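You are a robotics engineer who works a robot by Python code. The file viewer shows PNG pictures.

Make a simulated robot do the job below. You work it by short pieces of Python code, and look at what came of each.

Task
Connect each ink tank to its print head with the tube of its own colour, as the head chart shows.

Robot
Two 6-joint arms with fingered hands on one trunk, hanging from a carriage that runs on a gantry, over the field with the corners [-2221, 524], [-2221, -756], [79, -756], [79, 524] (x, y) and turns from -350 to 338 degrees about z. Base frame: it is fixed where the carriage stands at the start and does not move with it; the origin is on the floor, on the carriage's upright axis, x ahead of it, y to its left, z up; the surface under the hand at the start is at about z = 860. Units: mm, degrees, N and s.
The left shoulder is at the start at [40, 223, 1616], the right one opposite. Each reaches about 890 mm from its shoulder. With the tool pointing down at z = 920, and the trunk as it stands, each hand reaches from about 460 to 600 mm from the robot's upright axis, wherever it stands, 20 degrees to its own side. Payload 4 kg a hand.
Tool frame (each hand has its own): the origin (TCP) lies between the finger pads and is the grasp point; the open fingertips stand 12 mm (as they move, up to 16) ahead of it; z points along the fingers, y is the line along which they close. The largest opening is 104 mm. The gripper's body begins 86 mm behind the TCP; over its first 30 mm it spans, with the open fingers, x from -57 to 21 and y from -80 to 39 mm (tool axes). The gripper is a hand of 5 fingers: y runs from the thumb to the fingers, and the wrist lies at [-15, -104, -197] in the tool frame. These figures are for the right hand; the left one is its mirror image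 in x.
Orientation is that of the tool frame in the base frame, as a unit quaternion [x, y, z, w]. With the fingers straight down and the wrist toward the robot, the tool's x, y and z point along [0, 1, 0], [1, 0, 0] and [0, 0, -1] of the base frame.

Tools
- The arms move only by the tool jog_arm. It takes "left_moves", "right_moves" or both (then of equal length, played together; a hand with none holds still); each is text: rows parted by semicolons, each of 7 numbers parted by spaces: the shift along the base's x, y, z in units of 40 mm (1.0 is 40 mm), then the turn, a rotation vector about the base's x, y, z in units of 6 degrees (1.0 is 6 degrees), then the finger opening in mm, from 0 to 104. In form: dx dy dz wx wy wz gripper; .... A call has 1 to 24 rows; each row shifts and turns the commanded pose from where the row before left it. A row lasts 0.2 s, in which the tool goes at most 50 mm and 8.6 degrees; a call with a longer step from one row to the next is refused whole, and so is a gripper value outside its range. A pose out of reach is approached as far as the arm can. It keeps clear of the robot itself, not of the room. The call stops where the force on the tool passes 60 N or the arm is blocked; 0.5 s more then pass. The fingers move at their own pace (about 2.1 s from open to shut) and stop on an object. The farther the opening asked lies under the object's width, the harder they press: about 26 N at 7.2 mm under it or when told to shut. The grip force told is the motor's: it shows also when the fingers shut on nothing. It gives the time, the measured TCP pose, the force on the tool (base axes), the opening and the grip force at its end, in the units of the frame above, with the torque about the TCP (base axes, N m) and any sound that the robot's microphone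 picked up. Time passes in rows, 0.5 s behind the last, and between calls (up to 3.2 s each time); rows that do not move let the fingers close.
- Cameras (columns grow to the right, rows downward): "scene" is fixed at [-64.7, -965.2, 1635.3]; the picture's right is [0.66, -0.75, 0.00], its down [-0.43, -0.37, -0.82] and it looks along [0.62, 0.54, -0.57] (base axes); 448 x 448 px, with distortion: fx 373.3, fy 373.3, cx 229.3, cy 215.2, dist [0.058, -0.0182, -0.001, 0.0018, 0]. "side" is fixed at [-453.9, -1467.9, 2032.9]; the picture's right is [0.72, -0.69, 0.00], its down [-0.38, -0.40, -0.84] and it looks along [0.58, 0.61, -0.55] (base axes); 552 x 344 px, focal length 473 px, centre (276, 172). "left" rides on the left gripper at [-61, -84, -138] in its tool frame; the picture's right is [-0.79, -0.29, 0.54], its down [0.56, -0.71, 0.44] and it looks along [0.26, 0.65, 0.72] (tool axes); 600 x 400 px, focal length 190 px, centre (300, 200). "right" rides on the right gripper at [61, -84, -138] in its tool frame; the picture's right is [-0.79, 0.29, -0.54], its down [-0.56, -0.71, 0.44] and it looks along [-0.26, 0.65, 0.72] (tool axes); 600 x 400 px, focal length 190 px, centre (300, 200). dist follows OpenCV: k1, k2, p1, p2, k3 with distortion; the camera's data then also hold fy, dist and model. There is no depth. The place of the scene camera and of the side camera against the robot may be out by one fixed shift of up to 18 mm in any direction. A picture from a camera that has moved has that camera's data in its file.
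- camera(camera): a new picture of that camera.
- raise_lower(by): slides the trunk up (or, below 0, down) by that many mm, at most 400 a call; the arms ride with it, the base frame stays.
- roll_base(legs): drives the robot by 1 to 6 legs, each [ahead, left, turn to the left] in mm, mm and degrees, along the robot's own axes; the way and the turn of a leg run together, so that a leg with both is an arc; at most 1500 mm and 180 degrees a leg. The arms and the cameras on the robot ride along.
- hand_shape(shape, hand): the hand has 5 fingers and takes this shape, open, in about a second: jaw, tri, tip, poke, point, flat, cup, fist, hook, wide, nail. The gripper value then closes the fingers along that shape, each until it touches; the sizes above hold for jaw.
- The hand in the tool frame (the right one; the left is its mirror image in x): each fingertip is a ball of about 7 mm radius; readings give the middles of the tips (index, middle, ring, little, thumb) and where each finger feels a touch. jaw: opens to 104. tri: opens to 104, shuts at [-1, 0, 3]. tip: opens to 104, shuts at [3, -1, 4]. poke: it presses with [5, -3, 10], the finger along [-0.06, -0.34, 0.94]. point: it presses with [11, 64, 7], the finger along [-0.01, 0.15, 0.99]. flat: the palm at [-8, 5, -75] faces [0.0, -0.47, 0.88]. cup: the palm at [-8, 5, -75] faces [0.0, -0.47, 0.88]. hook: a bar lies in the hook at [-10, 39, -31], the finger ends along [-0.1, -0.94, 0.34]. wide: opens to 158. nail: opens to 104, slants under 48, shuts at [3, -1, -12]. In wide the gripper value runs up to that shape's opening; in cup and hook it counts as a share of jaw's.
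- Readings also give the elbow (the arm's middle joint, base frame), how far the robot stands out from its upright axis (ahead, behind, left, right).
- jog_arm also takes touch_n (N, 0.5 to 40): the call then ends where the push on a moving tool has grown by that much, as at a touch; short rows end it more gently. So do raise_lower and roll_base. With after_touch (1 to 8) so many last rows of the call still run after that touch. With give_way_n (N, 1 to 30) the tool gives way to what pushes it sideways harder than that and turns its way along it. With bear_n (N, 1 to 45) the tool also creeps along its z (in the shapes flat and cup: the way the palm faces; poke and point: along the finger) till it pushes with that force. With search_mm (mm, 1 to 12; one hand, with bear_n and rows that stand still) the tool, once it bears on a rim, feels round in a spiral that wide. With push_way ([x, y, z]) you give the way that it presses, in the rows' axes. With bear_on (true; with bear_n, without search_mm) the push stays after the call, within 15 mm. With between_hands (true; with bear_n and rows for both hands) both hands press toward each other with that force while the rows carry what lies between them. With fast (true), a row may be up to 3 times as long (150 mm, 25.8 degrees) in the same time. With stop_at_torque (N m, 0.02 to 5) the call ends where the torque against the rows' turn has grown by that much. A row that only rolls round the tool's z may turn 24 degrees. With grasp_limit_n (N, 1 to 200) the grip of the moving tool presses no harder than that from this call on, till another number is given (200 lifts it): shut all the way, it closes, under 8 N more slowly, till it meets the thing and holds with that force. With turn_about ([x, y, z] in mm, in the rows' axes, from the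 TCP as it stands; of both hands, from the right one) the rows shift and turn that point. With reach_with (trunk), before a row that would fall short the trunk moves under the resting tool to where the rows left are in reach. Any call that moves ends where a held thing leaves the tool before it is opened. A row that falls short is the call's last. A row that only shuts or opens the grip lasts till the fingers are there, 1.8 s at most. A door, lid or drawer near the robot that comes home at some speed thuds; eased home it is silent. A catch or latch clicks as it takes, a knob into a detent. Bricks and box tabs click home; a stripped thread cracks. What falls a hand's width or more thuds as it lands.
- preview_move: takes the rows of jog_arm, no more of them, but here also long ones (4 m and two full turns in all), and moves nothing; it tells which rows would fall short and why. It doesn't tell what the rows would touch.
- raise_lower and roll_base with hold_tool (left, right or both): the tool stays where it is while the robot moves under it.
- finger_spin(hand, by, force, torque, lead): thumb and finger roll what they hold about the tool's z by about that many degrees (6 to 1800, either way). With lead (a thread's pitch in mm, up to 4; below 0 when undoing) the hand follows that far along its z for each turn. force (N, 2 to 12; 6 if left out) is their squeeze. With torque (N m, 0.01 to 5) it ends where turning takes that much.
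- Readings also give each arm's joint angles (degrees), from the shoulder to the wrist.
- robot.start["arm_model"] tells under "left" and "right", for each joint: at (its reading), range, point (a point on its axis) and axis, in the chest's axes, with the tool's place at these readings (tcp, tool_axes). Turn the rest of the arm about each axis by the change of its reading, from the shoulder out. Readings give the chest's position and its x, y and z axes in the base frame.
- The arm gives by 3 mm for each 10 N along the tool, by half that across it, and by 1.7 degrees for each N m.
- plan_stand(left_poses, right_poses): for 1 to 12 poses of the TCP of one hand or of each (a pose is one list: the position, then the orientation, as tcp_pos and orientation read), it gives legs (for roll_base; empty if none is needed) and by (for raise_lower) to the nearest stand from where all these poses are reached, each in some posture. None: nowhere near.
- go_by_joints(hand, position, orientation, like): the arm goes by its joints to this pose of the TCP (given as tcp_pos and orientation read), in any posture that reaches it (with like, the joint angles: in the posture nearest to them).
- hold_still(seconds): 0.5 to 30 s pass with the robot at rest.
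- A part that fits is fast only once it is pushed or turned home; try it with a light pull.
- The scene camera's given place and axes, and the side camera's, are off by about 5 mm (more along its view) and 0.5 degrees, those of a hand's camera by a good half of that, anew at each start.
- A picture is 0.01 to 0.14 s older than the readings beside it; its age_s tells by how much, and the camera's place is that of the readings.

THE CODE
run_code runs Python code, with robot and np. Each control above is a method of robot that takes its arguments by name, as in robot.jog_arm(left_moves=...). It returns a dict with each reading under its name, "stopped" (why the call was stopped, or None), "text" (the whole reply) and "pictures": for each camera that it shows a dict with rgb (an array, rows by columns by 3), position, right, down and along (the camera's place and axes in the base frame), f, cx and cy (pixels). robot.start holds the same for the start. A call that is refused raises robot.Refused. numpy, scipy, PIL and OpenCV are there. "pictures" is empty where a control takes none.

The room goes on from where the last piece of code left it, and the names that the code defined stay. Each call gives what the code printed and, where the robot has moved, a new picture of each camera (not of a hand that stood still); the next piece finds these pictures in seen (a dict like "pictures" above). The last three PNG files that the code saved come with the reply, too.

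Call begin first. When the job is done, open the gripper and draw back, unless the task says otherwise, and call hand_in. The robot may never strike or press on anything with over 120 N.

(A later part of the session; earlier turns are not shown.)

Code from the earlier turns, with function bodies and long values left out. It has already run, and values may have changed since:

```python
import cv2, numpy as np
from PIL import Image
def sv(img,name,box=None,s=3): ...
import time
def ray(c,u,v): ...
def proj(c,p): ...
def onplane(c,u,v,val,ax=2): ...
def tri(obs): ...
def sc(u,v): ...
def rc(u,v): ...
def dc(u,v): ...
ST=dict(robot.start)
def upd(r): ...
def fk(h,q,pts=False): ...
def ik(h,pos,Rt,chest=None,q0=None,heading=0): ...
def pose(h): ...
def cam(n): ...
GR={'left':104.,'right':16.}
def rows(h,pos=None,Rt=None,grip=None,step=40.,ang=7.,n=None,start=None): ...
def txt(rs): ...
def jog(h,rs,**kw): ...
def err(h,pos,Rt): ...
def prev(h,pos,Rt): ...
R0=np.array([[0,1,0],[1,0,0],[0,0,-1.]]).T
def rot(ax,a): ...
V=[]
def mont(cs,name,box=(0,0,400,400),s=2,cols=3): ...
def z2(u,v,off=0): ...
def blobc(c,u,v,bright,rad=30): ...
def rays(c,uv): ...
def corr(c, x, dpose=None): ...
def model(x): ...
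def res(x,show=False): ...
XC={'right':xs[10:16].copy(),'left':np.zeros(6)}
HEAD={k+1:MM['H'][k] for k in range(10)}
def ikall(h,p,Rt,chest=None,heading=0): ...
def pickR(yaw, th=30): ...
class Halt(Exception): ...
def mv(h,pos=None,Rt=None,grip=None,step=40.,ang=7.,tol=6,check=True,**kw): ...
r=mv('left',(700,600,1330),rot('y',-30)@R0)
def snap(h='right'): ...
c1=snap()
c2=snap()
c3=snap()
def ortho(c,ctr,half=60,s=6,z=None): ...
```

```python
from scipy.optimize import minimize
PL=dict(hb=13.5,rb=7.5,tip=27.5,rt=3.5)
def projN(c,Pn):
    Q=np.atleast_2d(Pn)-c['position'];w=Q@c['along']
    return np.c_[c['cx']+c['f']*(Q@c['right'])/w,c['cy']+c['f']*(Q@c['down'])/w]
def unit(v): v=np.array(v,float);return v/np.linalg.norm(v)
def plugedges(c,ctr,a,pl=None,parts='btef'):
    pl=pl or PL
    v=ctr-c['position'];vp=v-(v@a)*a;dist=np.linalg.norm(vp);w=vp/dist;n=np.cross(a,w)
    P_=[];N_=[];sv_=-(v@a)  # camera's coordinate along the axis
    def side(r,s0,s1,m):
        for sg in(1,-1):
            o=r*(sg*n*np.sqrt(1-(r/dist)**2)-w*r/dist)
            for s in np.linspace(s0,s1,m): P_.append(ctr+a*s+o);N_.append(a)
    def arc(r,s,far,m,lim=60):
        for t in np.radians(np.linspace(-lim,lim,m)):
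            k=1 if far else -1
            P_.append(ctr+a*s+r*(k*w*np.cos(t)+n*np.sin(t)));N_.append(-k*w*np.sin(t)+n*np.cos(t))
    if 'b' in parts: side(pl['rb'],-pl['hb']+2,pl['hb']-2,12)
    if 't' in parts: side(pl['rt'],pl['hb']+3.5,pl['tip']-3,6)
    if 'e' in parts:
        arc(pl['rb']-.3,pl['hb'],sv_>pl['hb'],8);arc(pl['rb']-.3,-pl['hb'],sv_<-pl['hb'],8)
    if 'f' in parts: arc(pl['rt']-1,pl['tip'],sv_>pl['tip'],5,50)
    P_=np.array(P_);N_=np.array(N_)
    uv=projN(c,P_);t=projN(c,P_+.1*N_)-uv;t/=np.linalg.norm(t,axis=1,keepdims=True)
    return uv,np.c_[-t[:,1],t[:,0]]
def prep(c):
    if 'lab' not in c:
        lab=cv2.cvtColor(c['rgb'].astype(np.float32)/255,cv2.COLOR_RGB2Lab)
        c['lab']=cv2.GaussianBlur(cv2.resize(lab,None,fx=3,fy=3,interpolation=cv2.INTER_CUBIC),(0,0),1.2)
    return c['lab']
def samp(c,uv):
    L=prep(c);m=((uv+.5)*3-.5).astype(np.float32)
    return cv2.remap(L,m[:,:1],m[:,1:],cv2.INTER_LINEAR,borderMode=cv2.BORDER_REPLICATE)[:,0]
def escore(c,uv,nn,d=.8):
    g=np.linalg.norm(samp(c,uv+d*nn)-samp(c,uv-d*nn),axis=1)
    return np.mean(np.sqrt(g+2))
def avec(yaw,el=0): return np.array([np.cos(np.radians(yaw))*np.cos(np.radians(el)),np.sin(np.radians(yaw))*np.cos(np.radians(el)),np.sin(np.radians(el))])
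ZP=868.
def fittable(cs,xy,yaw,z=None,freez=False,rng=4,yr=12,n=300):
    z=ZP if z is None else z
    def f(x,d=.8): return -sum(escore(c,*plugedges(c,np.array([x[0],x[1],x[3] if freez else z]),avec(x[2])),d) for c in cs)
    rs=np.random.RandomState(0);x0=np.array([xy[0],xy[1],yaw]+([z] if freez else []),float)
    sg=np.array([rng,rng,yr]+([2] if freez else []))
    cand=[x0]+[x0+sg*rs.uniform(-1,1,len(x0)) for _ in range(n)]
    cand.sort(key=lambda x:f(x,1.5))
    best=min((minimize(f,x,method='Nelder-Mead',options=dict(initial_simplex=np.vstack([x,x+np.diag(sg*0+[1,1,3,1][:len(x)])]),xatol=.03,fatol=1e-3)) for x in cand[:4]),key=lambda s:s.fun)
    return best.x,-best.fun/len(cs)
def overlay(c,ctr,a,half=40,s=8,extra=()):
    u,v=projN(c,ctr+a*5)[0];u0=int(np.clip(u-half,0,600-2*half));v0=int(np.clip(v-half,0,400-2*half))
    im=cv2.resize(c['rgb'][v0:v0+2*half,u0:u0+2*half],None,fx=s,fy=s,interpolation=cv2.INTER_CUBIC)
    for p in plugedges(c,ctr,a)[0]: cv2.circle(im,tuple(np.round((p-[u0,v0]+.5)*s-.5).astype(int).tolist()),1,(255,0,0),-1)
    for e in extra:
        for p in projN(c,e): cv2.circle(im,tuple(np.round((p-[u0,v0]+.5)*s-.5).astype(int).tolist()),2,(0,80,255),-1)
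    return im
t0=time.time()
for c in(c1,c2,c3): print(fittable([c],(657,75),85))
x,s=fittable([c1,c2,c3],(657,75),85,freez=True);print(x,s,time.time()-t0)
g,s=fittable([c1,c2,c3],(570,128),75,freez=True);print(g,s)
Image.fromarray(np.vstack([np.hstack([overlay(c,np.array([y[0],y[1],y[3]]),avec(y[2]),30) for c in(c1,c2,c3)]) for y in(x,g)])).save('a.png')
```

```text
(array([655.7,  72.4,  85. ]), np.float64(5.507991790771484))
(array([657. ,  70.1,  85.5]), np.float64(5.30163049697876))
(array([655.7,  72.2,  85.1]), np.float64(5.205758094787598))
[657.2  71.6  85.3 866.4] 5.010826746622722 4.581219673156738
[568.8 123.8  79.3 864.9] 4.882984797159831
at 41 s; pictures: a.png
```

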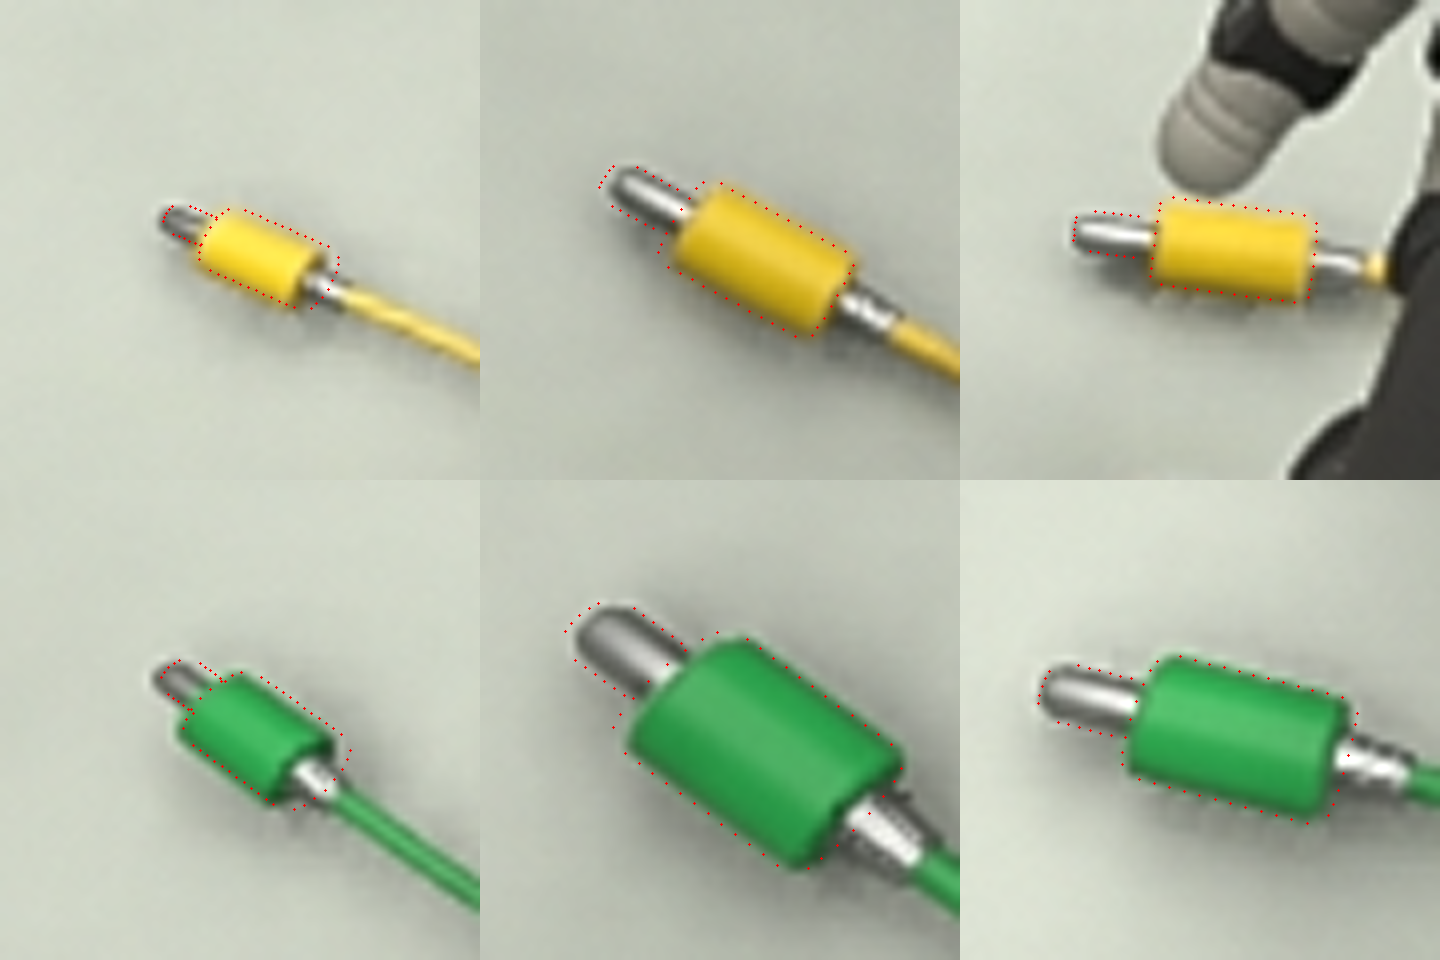

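```python
def pinchframe(h='right',th=30):
    m=1 if h=='right' else -1
    yp=unit([7.5*m,29.8,1.5]);a0=np.array([m*np.cos(np.radians(th)),0,np.sin(np.radians(th))])
    a=unit(a0-(a0@yp)*yp);b=np.cross(a,yp)*m
    return np.array([3.2*m,-1.2,3.0]),a,yp,b
def frameR(h,A,B,a=None,th=30):
    # tool rotation that puts plug axis a along A, and b (fingers' lean) as near B as can be
    pc,a0,yp,b=pinchframe(h,th)
    if a is None:a=a0
    a=unit(a);b=unit(b-(b@a)*a);A=unit(A);B=np.array(B,float);B=unit(B-(B@A)*A)
    return np.c_[A,B,np.cross(A,B)]@np.c_[a,b,np.cross(a,b)].T
def pickpose(h,xy,yaw,z,s=-1,th=30):
    A=avec(yaw);Rt=frameR(h,A,(0,0,-1),th=th);pc=pinchframe(h,th)[0]
    return np.array([xy[0],xy[1],z])+A*s-Rt@pc,Rt
ZP=867.
p,Rt=pickpose('right',(657,71.6),85.3,ZP+30)
print(p,ik('right',p,Rt))
mv('right',p+[0,0,30],Rt);mv('right',p,Rt);c=snap()
x,s=fittable([c],(657,71.6),85);print(x,s)
sv(c['rgb'],'a.png',(200,150,400,350),5)
sv(cam('scene')['rgb'],'b.png',(70,130,200,230),8)
print(ST['right_fingertips'],pose('right')[0]-p)
```

```text
[656.8  66.1 897.9] (array([ 13. ,  -7. ,   0. ,  81.3,   7.1, -54.1,  26.8]), np.float64(4.619437770195212e-13))
[657.4  71.2  85.5] 4.647557735443115
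[[7.4, 24.3, 4.1], [-9.5, -3.6, -47.5], [-26.0, -7.4, -54.7], [-42.5, -10.1, -61.2], [0.1, -25.4, 3.5]] [ 0.8  1.6 -0.5]
at 42 s; pictures: scene, right, side, a.png, b.png
```

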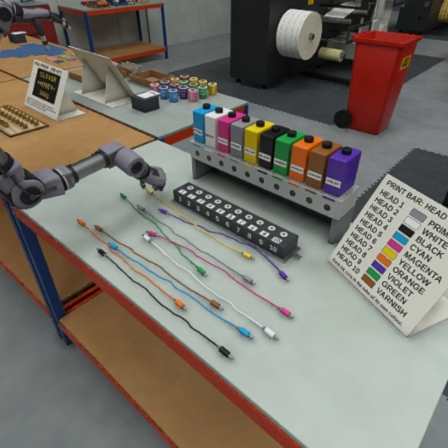

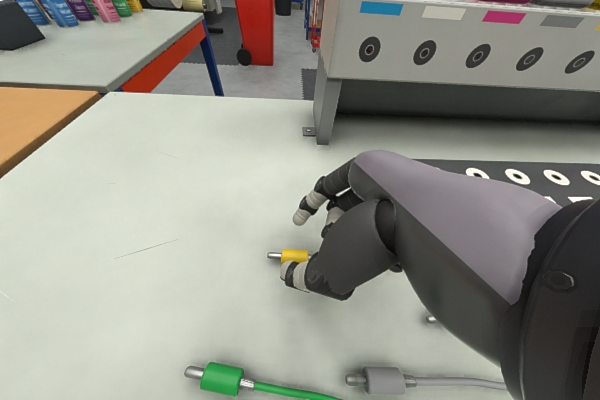

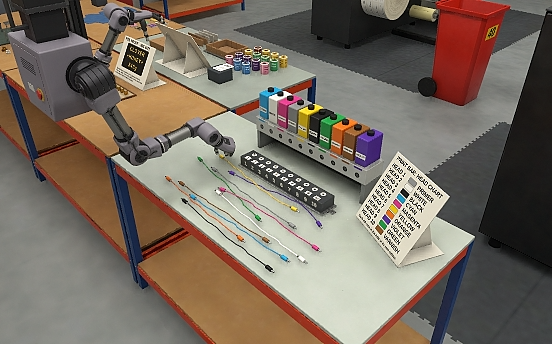

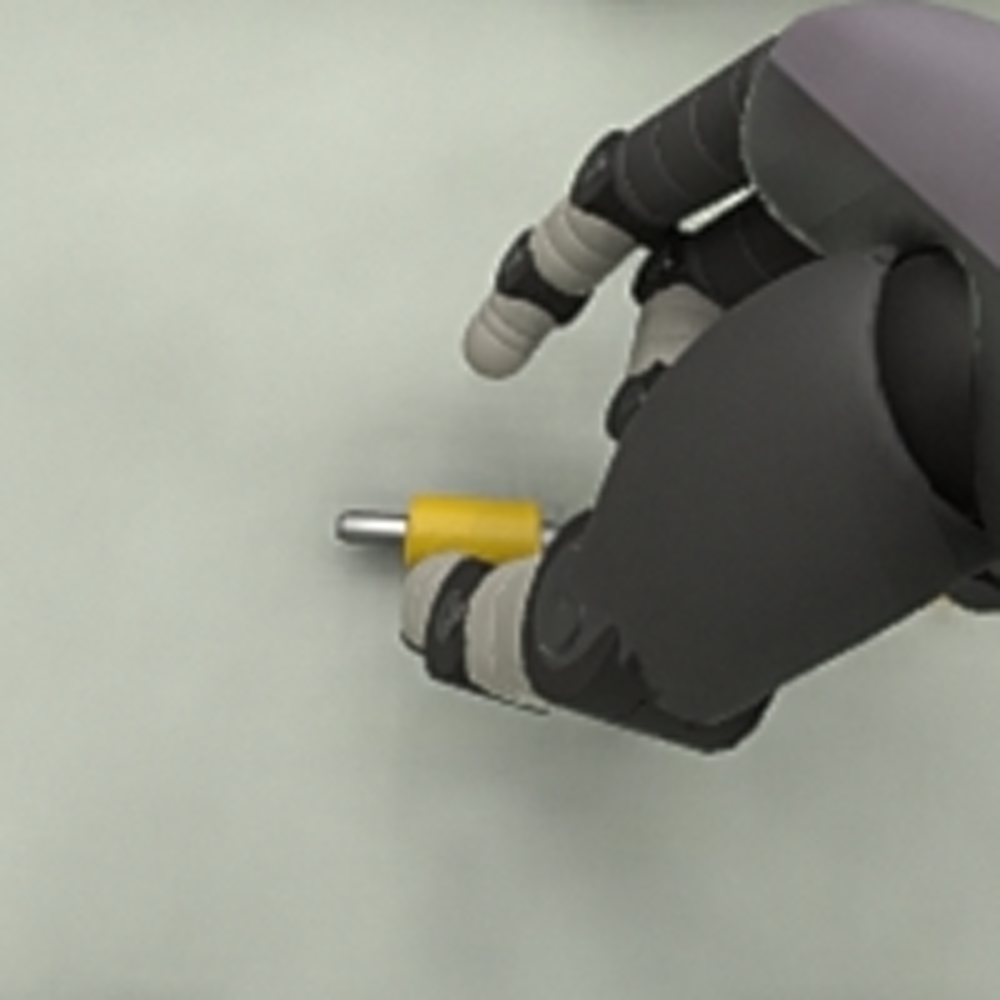

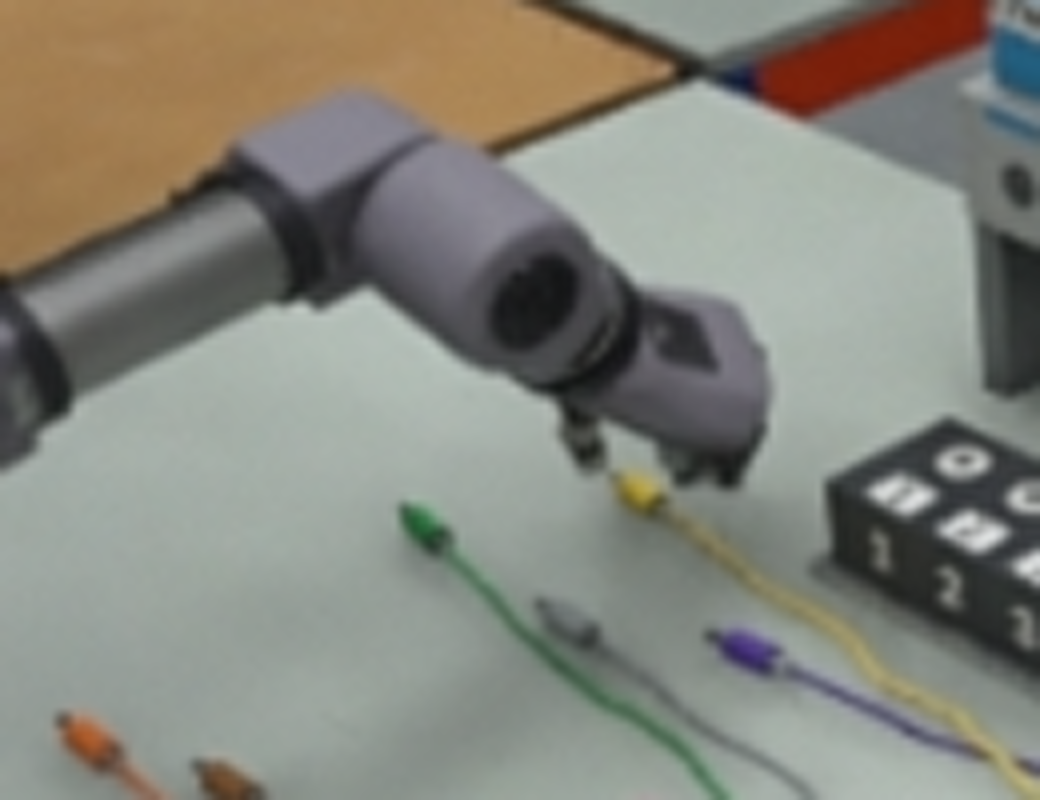

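```python
def tipsw(h):
    p,Rm=pose(h);return p+np.array(ST[h+'_fingertips'])@Rm.T
p,Rt=pickpose('right',x[:2],x[2],ZP+8)
mv('right',p,Rt,step=15)
r=jog('right',[[0,0,-2/40,0,0,0,36]]*8,touch_n=2.5)
print(r['text']);print(tipsw('right'))
c=snap();sv(c['rgb'],'a.png',(200,150,400,350),5)
```

```text
STOPPED stopped in row 5 (right hand): the force on the tool changed by as much as was asked; the commanded pose now lies on the row's line, as far along as the tool got
clock: 44.7
left_tcp_pos: [700.9, 601.9, 1330.2]
left_orientation: [0.682, 0.683, 0.185, 0.184]
left_force: [-0.3, 0.3, 0.1]
left_torque: [-0.01, 0.0, 0.0]
left_grip_width: 103.5
left_grip_force: 0.0
left_shape: jaw
left_fingertips: [[-11.2, 58.1, 3.5], [10.1, 59.2, 3.4], [30.5, 60.1, 0.1], [54.9, 55.0, -18.1], [0.0, -59.2, 1.5]]
left_joint angles: [37.0, 26.7, 0.0, 114.0, 23.1, -81.6, 10.7]
left_elbow: [326.1, 601.2, 1189.7]
right_tcp_pos: [660.0, 63.6, 871.1]
right_orientation: [0.788, 0.558, 0.183, -0.182]
right_force: [0.3, -0.2, 1.1]
right_torque: [0.05, 0.0, 0.0]
right_grip_width: 34.2
right_grip_force: 0.0
right_shape: tip
right_fingertips: [[7.4, 24.3, 4.1], [-9.5, -3.6, -47.5], [-26.0, -7.4, -54.7], [-42.5, -10.1, -61.2], [-0.3, -26.1, 2.9]]
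right_touch: [[3.4, 26.7, 12.2], -, -, -, -]
right_joint angles: [14.2, -6.2, 0.0, 75.0, 8.4, -49.1, 25.7]
right_elbow: [229.1, 33.8, 1092.4]
right joints allow a turn about the tool's z of: [100.0, -80.0]
trunk travel left (down, up): [-590.0, 210.0]
robot x, y, heading: [76.8, 223.0, -0.1]
stands out: [688.0, 94.0, 447.0, 284.0]
chest position: [76.4, 220.4, 1416.5]
chest axes: [[1.0, 0.0017, 0.0001], [-0.0017, 1.0, 0.0], [-0.0001, 0.0, 1.0]]
stopped in row 5 (right hand): the force on the tool changed by as much as was asked; the commanded pose now lies on the row's line, as far along as the tool got
[[685.7  64.1 869.2]
 [649.6  33.6 907.9]
 [640.3  17.9 906.3]
 [632.1   2.1 904.1]
 [635.4  72.9 870.6]]
at 45 s; pictures: scene, right, side, a.png
```

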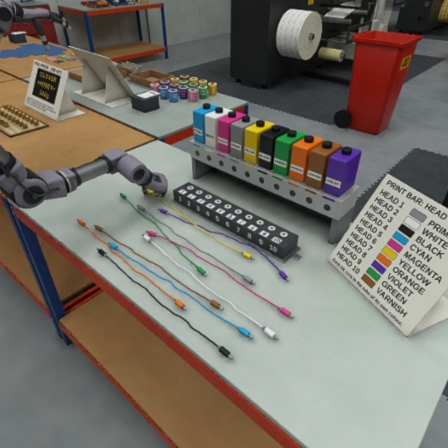

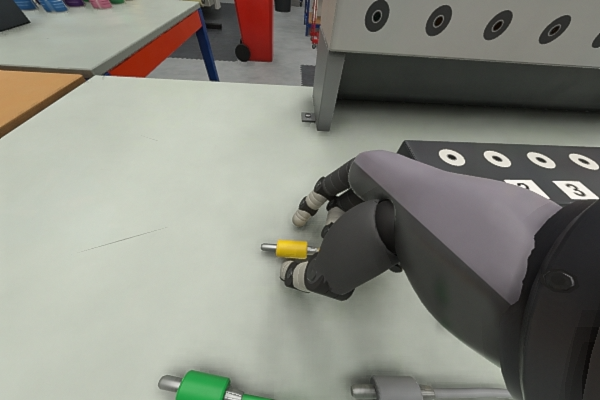

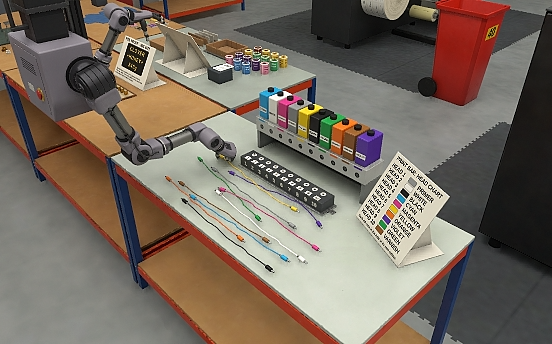

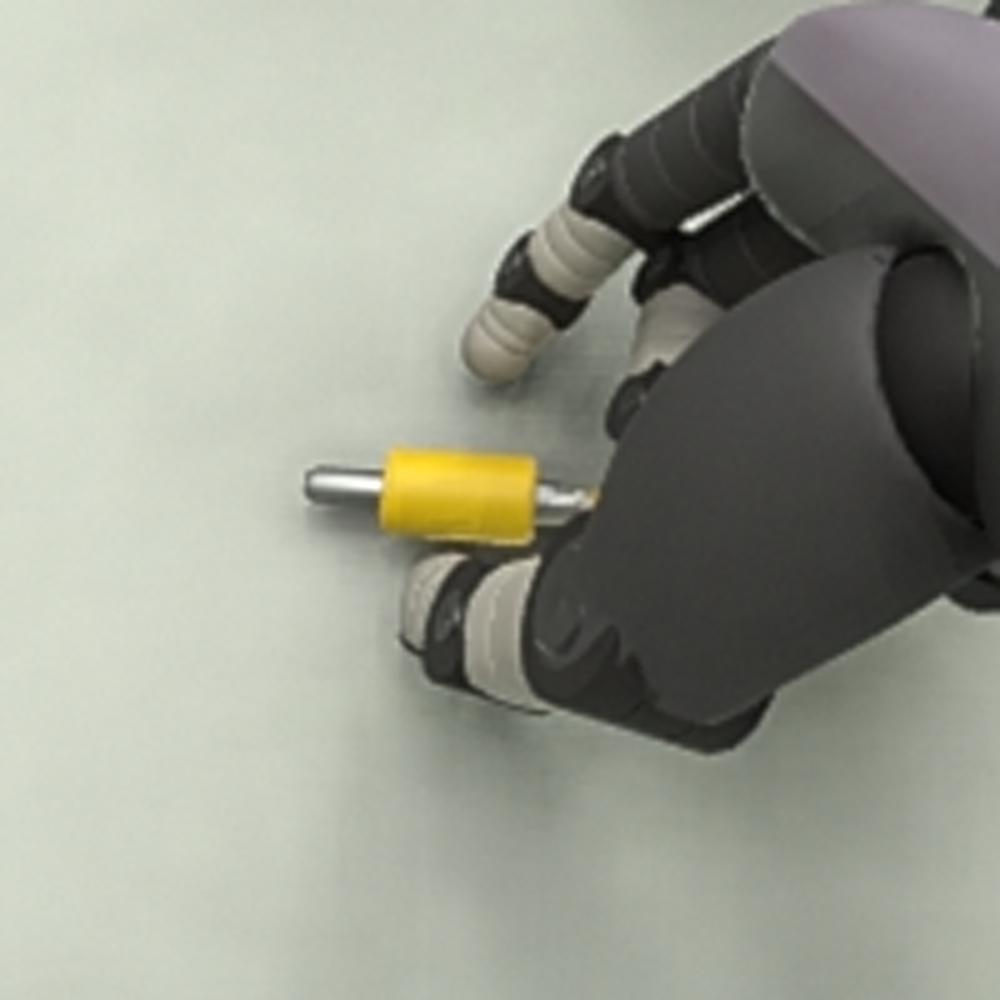

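```python
def brief(r,h='right'):
    print({k[len(h)+1:]:r[k] for k in r if k.startswith(h+'_') and k[len(h)+1:] in('tcp_pos','force','mean force','torque','grip_width','grip_force','touch')},[r[h+'_fingertips'][i] for i in(0,4)],[l for l in r['text'].split('\n') if 'sound' in l or 'heard' in l or 'stopped' in l or 'search' in l or 'felt' in l])
r=jog('right',[[-1.5/40,1/40,0,0,0,0,24]])
r=jog('right',[[0,0,0,0,0,0,0]]*3);brief(r);ca=snap()
r=jog('right',[[0,0,8/40,0,0,0,0]]*5);brief(r);cb=snap()
mont([ca,cb],'a.png',(230,180,370,310),6,2)
```

```text
{'tcp_pos': [657.9, 63.5, 873.1], 'force': [-0.6, 0.5, 3.8], 'mean force': [-0.46, 0.39, 2.28], 'torque': [0.01, 0.05, -0.02], 'grip_width': 14.4, 'grip_force': 26.1, 'touch': [[4.2, 6.6, 3.2], None, None, None, [-0.9, -6.2, 1.6]]} [[6.5, 8.6, 1.9], [-2.5, -10.2, 0.4]] []
{'tcp_pos': [655.7, 64.6, 911.3], 'force': [0.0, 0.6, 0.0], 'torque': [0.01, 0.0, 0.02], 'grip_width': 13.3, 'grip_force': 26.4, 'touch': [[4.3, 5.8, 3.0], None, None, None, [-1.3, -5.2, 2.2]]} [[6.5, 8.6, 1.9], [-2.7, -9.9, 0.8]] []
at 48 s; pictures: scene, right, side, a.png
```

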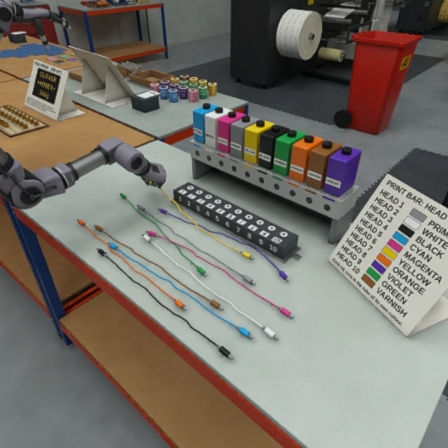

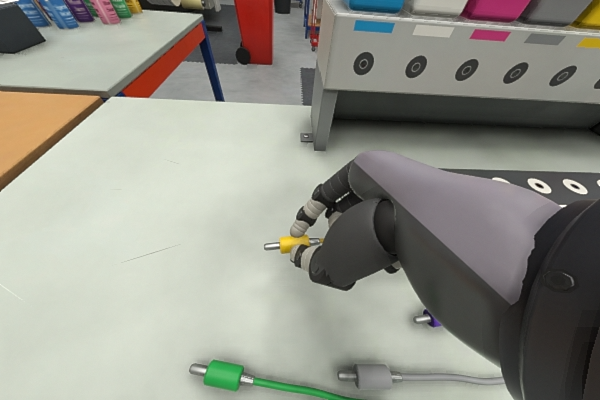

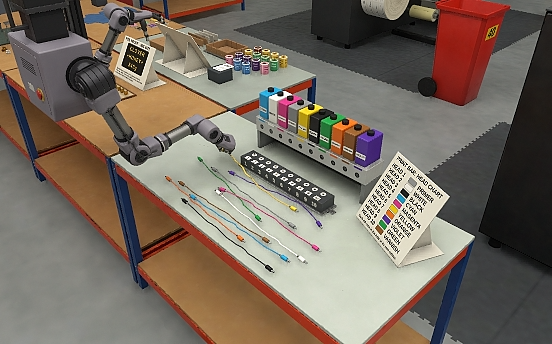

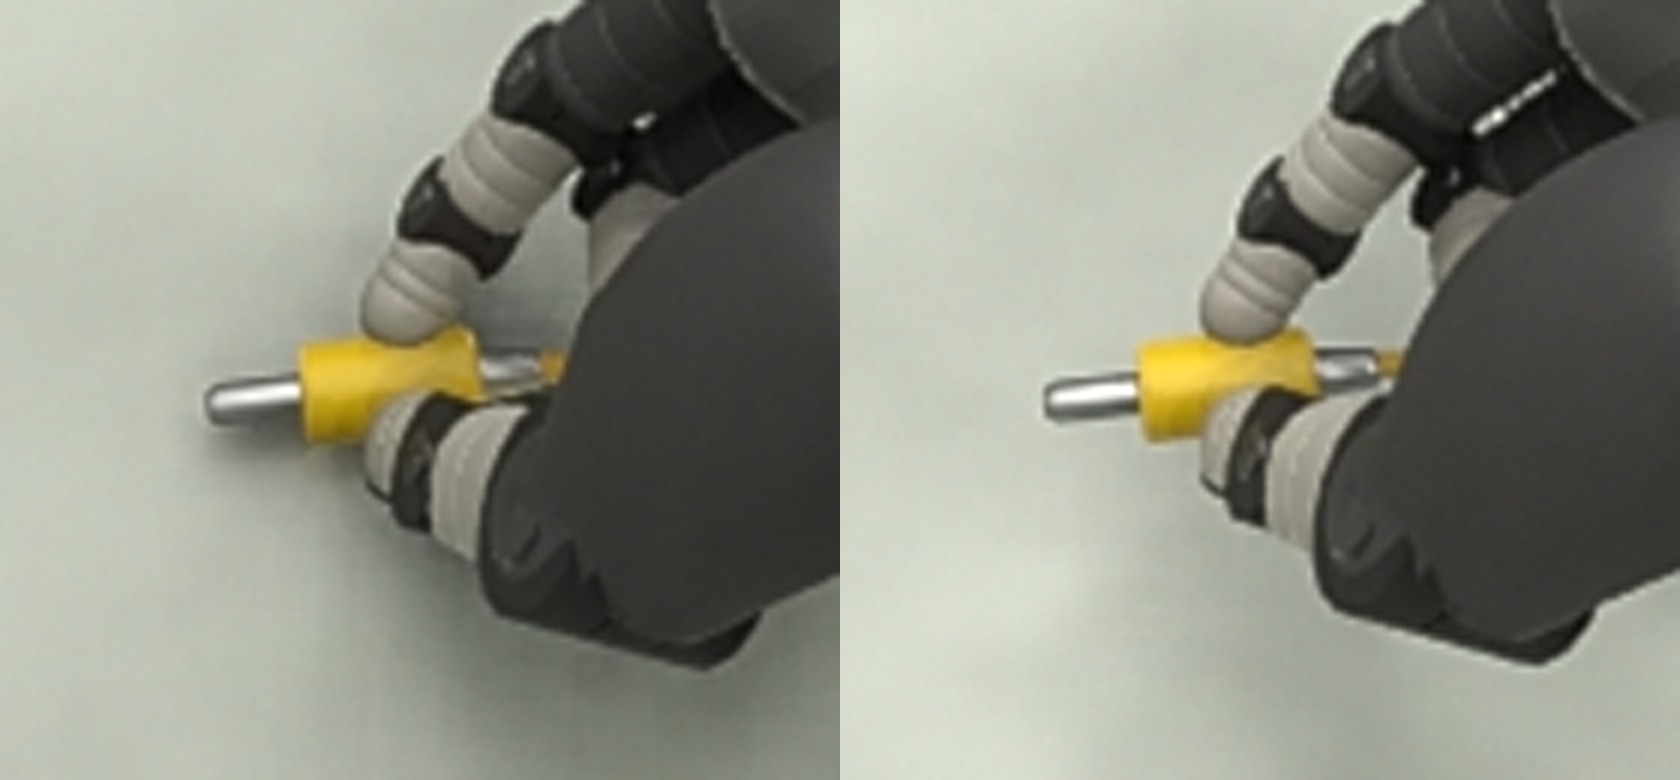

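```python
def rawsnap(h):
    r=robot.camera(camera=h);return r
r=robot.camera(camera='right');print([k for k in r]);print(r['text'][:300])
r2=robot.camera(camera='right');print(r['pictures']['right']['position'],r2['pictures']['right']['position'])
MT={}
def mk(h):
    m=1 if h=='right' else -1
    al=unit([-0.2575*m,0.6472,0.7175]);ri=np.array([-0.7887,0.2888*m,-0.5427*m]);ri=unit(ri-(ri@al)*al);dn=np.cross(al,ri)
    return dict(position=np.array([61.*m,-84,-138]),right=ri,down=dn,along=al,f=190.,cx=300.,cy=200.)
for h in('right','left'):MT[h]=mk(h);print(MT[h])
print(np.mean([c['pose'][1].T@(c['position']-c['pose'][0]) for c in V[:6]],0),np.mean([c['pose'][1].T@(c['position']-c['pose'][0]) for c in V[6:]],0),corr(MT['right'],XC['right'])['position'])
def toolcam(c):
    d=corr(MT[c['hand']],XC[c['hand']]);d['rgb']=c['rgb'];d['lab']=prep(c);return d
def circ3(c,p,r):
    w=unit(p-c['position']);e1=unit(np.cross(w,[0,0,1.]));e2=np.cross(w,e1)
    return np.array([p+r*(e1*np.cos(t)+e2*np.sin(t)) for t in np.linspace(0,6.28,24)])
tc=toolcam(V[-3]);tn=dict(MT['right'],rgb=V[-3]['rgb'])
ft=[np.array([7.4,24.3,4.1]),np.array([0,-25.7,3.2])]
pc,a0,yp,b0=pinchframe()
Image.fromarray(np.hstack([overlay(t,pc,a0,50,8,[circ3(t,f,7) for f in ft]) for t in(tc,tn)])).save('a.png')
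```

```text
['stopped', 'text', 'taken', 'pictures']
taken
[ 585.8   72.  1068.3] [ 585.8   72.  1068.3]
{'position': array([  61.,  -84., -138.]), 'right': array([-0.8,  0.3, -0.5]), 'down': array([-0.6, -0.7,  0.4]), 'along': array([-0.3,  0.6,  0.7]), 'f': 190.0, 'cx': 300.0, 'cy': 200.0}
{'position': array([ -61.,  -84., -138.]), 'right': array([-0.8, -0.3,  0.5]), 'down': array([ 0.6, -0.7,  0.4]), 'along': array([0.3, 0.6, 0.7]), 'f': 190.0, 'cx': 300.0, 'cy': 200.0}
[  62.1  -83.9 -137.9] [  65.3  -81.7 -137.5] [  65.   -82.9 -137.5]
at 48 s; pictures: a.png
```

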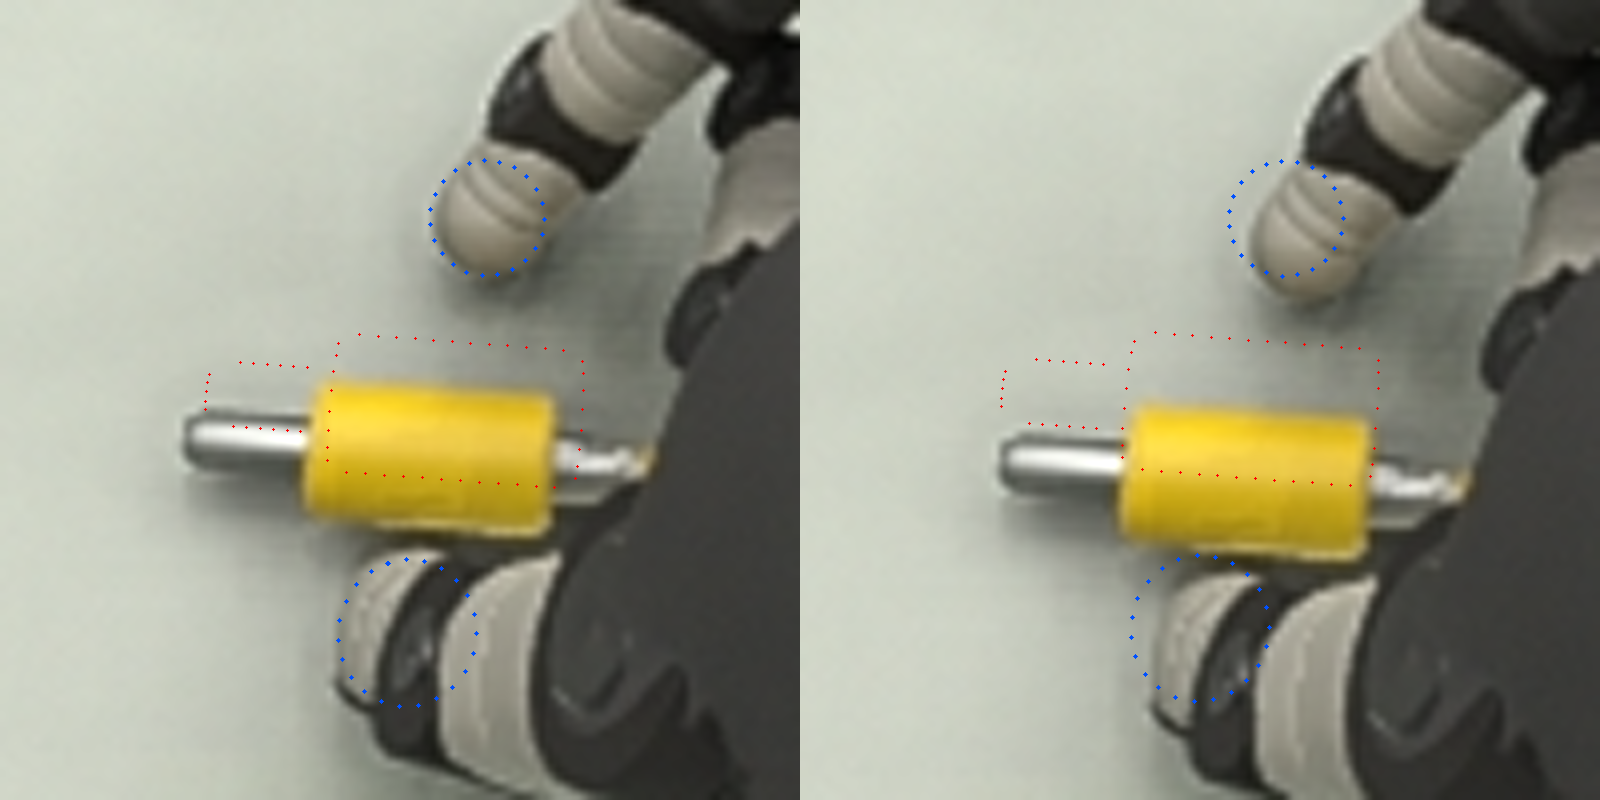

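```python
PL=dict(hb=13.1,rb=7.5,tip=27.3,rt=3.35)
def fingermask(tc,uv,h):
    ft=np.array(ST[h+'_fingertips']);m=1 if h=='right' else -1
    ui,ut=projN(tc,ft[[0,4]])
    bad=(np.linalg.norm(uv-ui,axis=1)<9.5)|(np.linalg.norm(uv-ut,axis=1)<11)|((m*(uv[:,0]-ut[0])>0)&(uv[:,1]>ut[1]-11.5))
    return ~bad
def fithand(c,ctr0=None,a_0=None,sig_yp=4,sig_b=15,n=400,mid=None,verbose=True,rng=1.):
    h=c['hand'];tc=toolcam(c);pc,a0,yp,b=pinchframe(h)
    if mid is None:
        t=ST.get(h+'_touch');ft=np.array(ST[h+'_fingertips'])
        mid=(ft[0]+ft[4])/2+1.8*b
    if a_0 is None:a_0=a0
    if ctr0 is None:ctr0=mid+2*a_0
    ft=np.array(ST[h+'_fingertips']);yq=unit(ft[0]-ft[4]);e1=unit(yq-(yq@a_0)*a_0);e2=np.cross(a_0,e1)
    w=unit(mid-tc['position'])
    def un(x): return ctr0+x[0]*a_0+x[1]*e1+x[2]*e2,unit(a_0+np.tan(np.radians(x[3]))*e1+np.tan(np.radians(x[4]))*e2)
    def f(x,d=.7):
        ct,a=un(x);uv,nn=plugedges(tc,ct,a);ok=fingermask(tc,uv,h)
        g=np.sqrt(np.linalg.norm(samp(tc,uv+d*nn)-samp(tc,uv-d*nn),axis=1)+2)
        g=np.where(ok,g,3.5)
        off=(ct-mid)-((ct-mid)@a)*a
        return -g.mean()+.02*((off@w/1.)**2+(np.linalg.norm(off)/4)**2+(x[3]/sig_yp)**2+(x[4]/sig_b)**2)
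    rs=np.random.RandomState(1);sg=np.array([5,2,1,sig_yp*2,sig_b*1.5])*rng
    cand=[np.zeros(5)]+[sg*rs.uniform(-1,1,5) for _ in range(n)];cand.sort(key=lambda x:f(x,1.5))
    sols=[minimize(f,x,method='Nelder-Mead',options=dict(initial_simplex=np.vstack([x,x+np.diag([1,1,1,3,3])]),xatol=.03,fatol=5e-4)) for x in cand[:5]]
    s=min(sols,key=lambda s:s.fun);ct,a=un(s.x)
    if verbose:print('inhand ctr',ct,'a',np.round(a,3).tolist(),'tip',ct+a*PL['tip'],'d',s.x,'score %.2f'%-s.fun,'yaw %.1f tilt %.1f'%(np.degrees(np.arcsin(a@yp)),np.degrees(np.arctan2(a@b,a@a0))))
    return ct,a
x,s=fittable([ca],(657,71),95,z=867.5,yr=15);print(x,s)
pp,Rm=ca['pose'];a_i=Rm.T@avec(x[2]);c_i=Rm.T@(np.array([x[0],x[1],867.5])-pp);print(c_i,np.round(a_i,3).tolist())
o=[]
for c in(ca,cb):
    for sy,sb in((4,15),(30,30)):
        ct,a=fithand(c,a_0=a_i,sig_yp=sy,sig_b=sb,rng=.5);o.append(overlay(toolcam(c),ct,a,32,10))
Image.fromarray(np.vstack([np.hstack(o[:2]),np.hstack(o[2:])])).save('a.png')
```

```text
[660.   69.1 101.6] 4.54669713973999
[2.4 0.7 7.8] [0.732, -0.498, 0.465]
inhand ctr [ 2.5 -0.9  4.4] a [0.747, -0.419, 0.516] tip [ 22.9 -12.4  18.4] d [-0.   0.6  0.5  4.6  2.9] score 4.20 yaw -11.5 tilt 2.3
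inhand ctr [ 1.7 -1.   4.3] a [0.677, -0.393, 0.622] tip [ 20.2 -11.7  21.3] d [-0.6  0.1  0.8  4.4 10.4] score 4.21 yaw -10.7 tilt 9.8
inhand ctr [ 2.4 -1.1  4.8] a [0.777, -0.406, 0.482] tip [ 23.6 -12.2  17.9] d [0.2 0.4 0.9 5.9 0.6] score 4.59 yaw -10.4 tilt -0.3
inhand ctr [ 2.4 -1.1  4.7] a [0.756, -0.369, 0.541] tip [ 23.  -11.2  19.5] d [0.2 0.4 0.9 7.4 4.5] score 4.66 yaw -8.5 tilt 3.5
at 48 s; pictures: a.png
```

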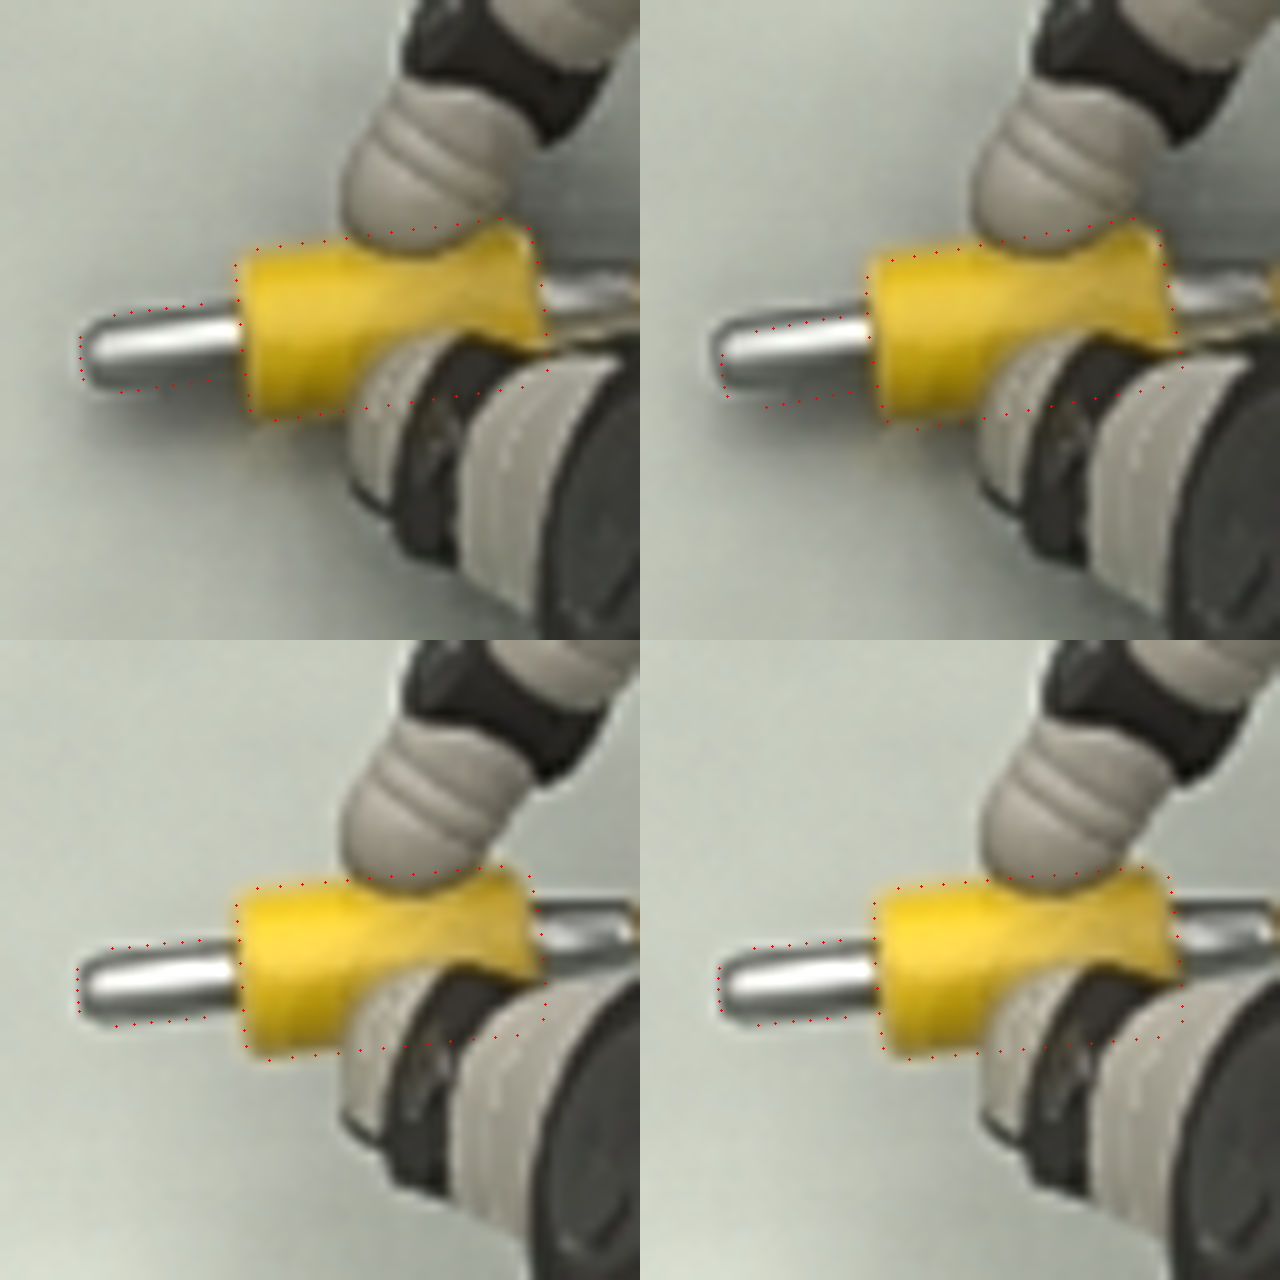

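```python
ct,a=fithand(cb,a_0=unit([0.77,-0.40,0.49]),sig_yp=3,sig_b=8,rng=.5)
p,Rm=pose('right')
mv('right',(630,-20,1100),Rm,step=25)
r=upd(robot.roll_base(legs=[[0,-200,0]]));print(r['stopped'],r['right_tcp_pos'])
c=snap();ct,a=fithand(c,ct,a,sig_yp=2,sig_b=15,rng=.5)
Rh=frameR('right',(0,0,-1),(1,0,0),a)
print(ik('right',HEAD[6]+[0,0,20],Rh),ik('right',(630,-260,1100),Rh))
sv(cam('scene')['rgb'],'b.png',(100,100,330,330),5)
```

```text
inhand ctr [ 2.4 -1.2  4.6] a [0.761, -0.379, 0.527] tip [ 23.2 -11.5  19. ] d [0.2 0.1 0.7 1.  2.3] score 4.66 yaw -9.0 tilt 2.6
STOPPED stopped in row 9 (right hand): the held thing left the tool; the commanded pose is now the measured one
Traceback (most recent call last):
  File "code21", line 4, in <module>
    mv('right',(630,-20,1100),Rm,step=25)
    ~~^^^^^^^^^^^^^^^^^^^^^^^^^^^^^^^^^^^
  File "code13", line 14, in mv
    if 'touch_n' not in kw and (e[0]>tol or e[1]>3 or r['stopped']): raise Halt('mv off by %s at %s\n%s'%(np.round(e,1),pose(h)[0],r['text']))
                                                                     ^^^^^^^^^^^^^^^^^^^^^^^^^^^^^^^^^^^^^^^^^^^^^^^^^^^^^^^^^^^^^^^^^^^^^^^^^
Halt: mv off by [2.8 0.2] at [ 630.4  -18.4 1097.7]
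clock: 50.2
left_tcp_pos: [700.8, 601.9, 1330.2]
left_orientation: [0.682, 0.683, 0.185, 0.184]
left_force: [-0.3, 0.6, -0.1]
left_torque: [-0.01, -0.01, 0.0]
left_grip_width: 103.5
left_grip_force: 0.0
left_shape: jaw
left_fingertips: [[-11.2, 58.1, 3.5], [10.1, 59.2, 3.4], [30.5, 60.1, 0.1], [54.9, 55.0, -18.1], [0.0, -59.2, 1.5]]
left_joint angles: [37.0, 26.7, 0.0, 114.0, 23.1, -81.6, 10.7]
left_elbow: [326.1, 601.2, 1189.7]
right_tcp_pos: [630.4, -18.4, 1097.7]
right_orientation: [0.789, 0.557, 0.184, -0.181]
right_force: [1.5, -0.6, -0.8]
right_torque: [-0.02, -0.01, 0.01]
right_grip_width: 1.7
right_grip_force: 0.1
right_shape: tip
right_fingertips: [[6.5, 8.6, 4.3], [-9.5, -4.5, -47.6], [-25.7, -6.9, -54.9], [-42.1, -9.6, -62.8], [0.1, -6.2, 2.8]]
right_joint angles: [17.1, 7.5, 0.0, 113.7, 18.6, -89.2, 36.9]
right_elbow: [245.8, -47.8, 1097.7]
right joints allow a turn about the tool's z of: [50.0, -130.0]
trunk travel left (down, up): [-590.0, 210.0]
robot x, y, heading: [76.8, 223.0, -0.1]
stands out: [688.0, 94.0, 447.0, 359.0]
chest position: [76.3, 220.4, 1416.5]
chest axes: [[1.0, 0.0017, 0.0], [-0.0017, 1.0, -0.0001], [0.0, 0.0001, 1.0]]
heard: thud
stopped in row 9 (right hand): the held thing left the tool; the commanded pose is now the measured one
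at 50 s; pictures: scene, right, side
```

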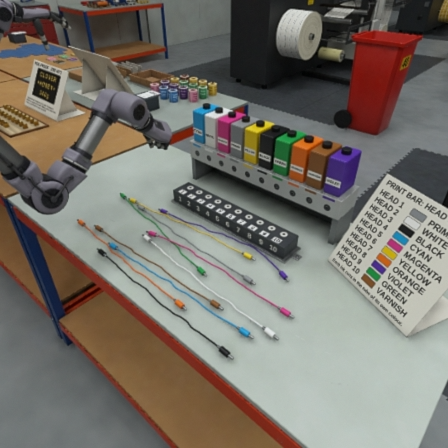

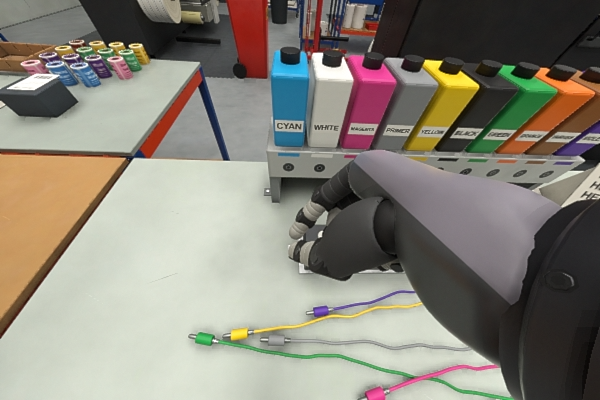

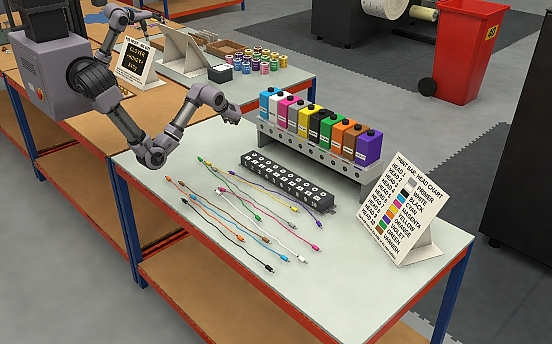

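```python
GR['right']=30
mv('right',(600,10,1000),pickR(90,10),grip=30);c=snap()
def grid(im,ctr,half,s,step=20):
    im=im.copy();n=im.shape[0]
    for X in range(int(np.ceil((ctr[0]-half)/step))*step,int(ctr[0]+half),step):
        v=int((ctr[0]+half-X)*s);cv2.line(im,(0,v),(8,v),(255,0,0),1);cv2.putText(im,str(X),(10,v+4),0,.4,(200,0,0),1)
        for Y in range(int(np.ceil((ctr[1]-half)/step))*step,int(ctr[1]+half),step):
            cv2.circle(im,(int((ctr[1]+half-Y)*s),v),1,(255,0,0),-1)
    for Y in range(int(np.ceil((ctr[1]-half)/step))*step,int(ctr[1]+half),step):
        u=int((ctr[1]+half-Y)*s);cv2.putText(im,str(Y),(u-12,12),0,.4,(200,0,0),1)
    return im
def og(c,xy,half=100,s=5,z=None,step=20):
    ctr=(xy[0],xy[1],ZP if z is None else z);return grid(ortho(c,ctr,half,s),ctr,half,s,step)
Image.fromarray(og(c,(580,50),110,4.5)).save('a.png')
```

```text
at 52 s; pictures: scene, right, side, a.png
```

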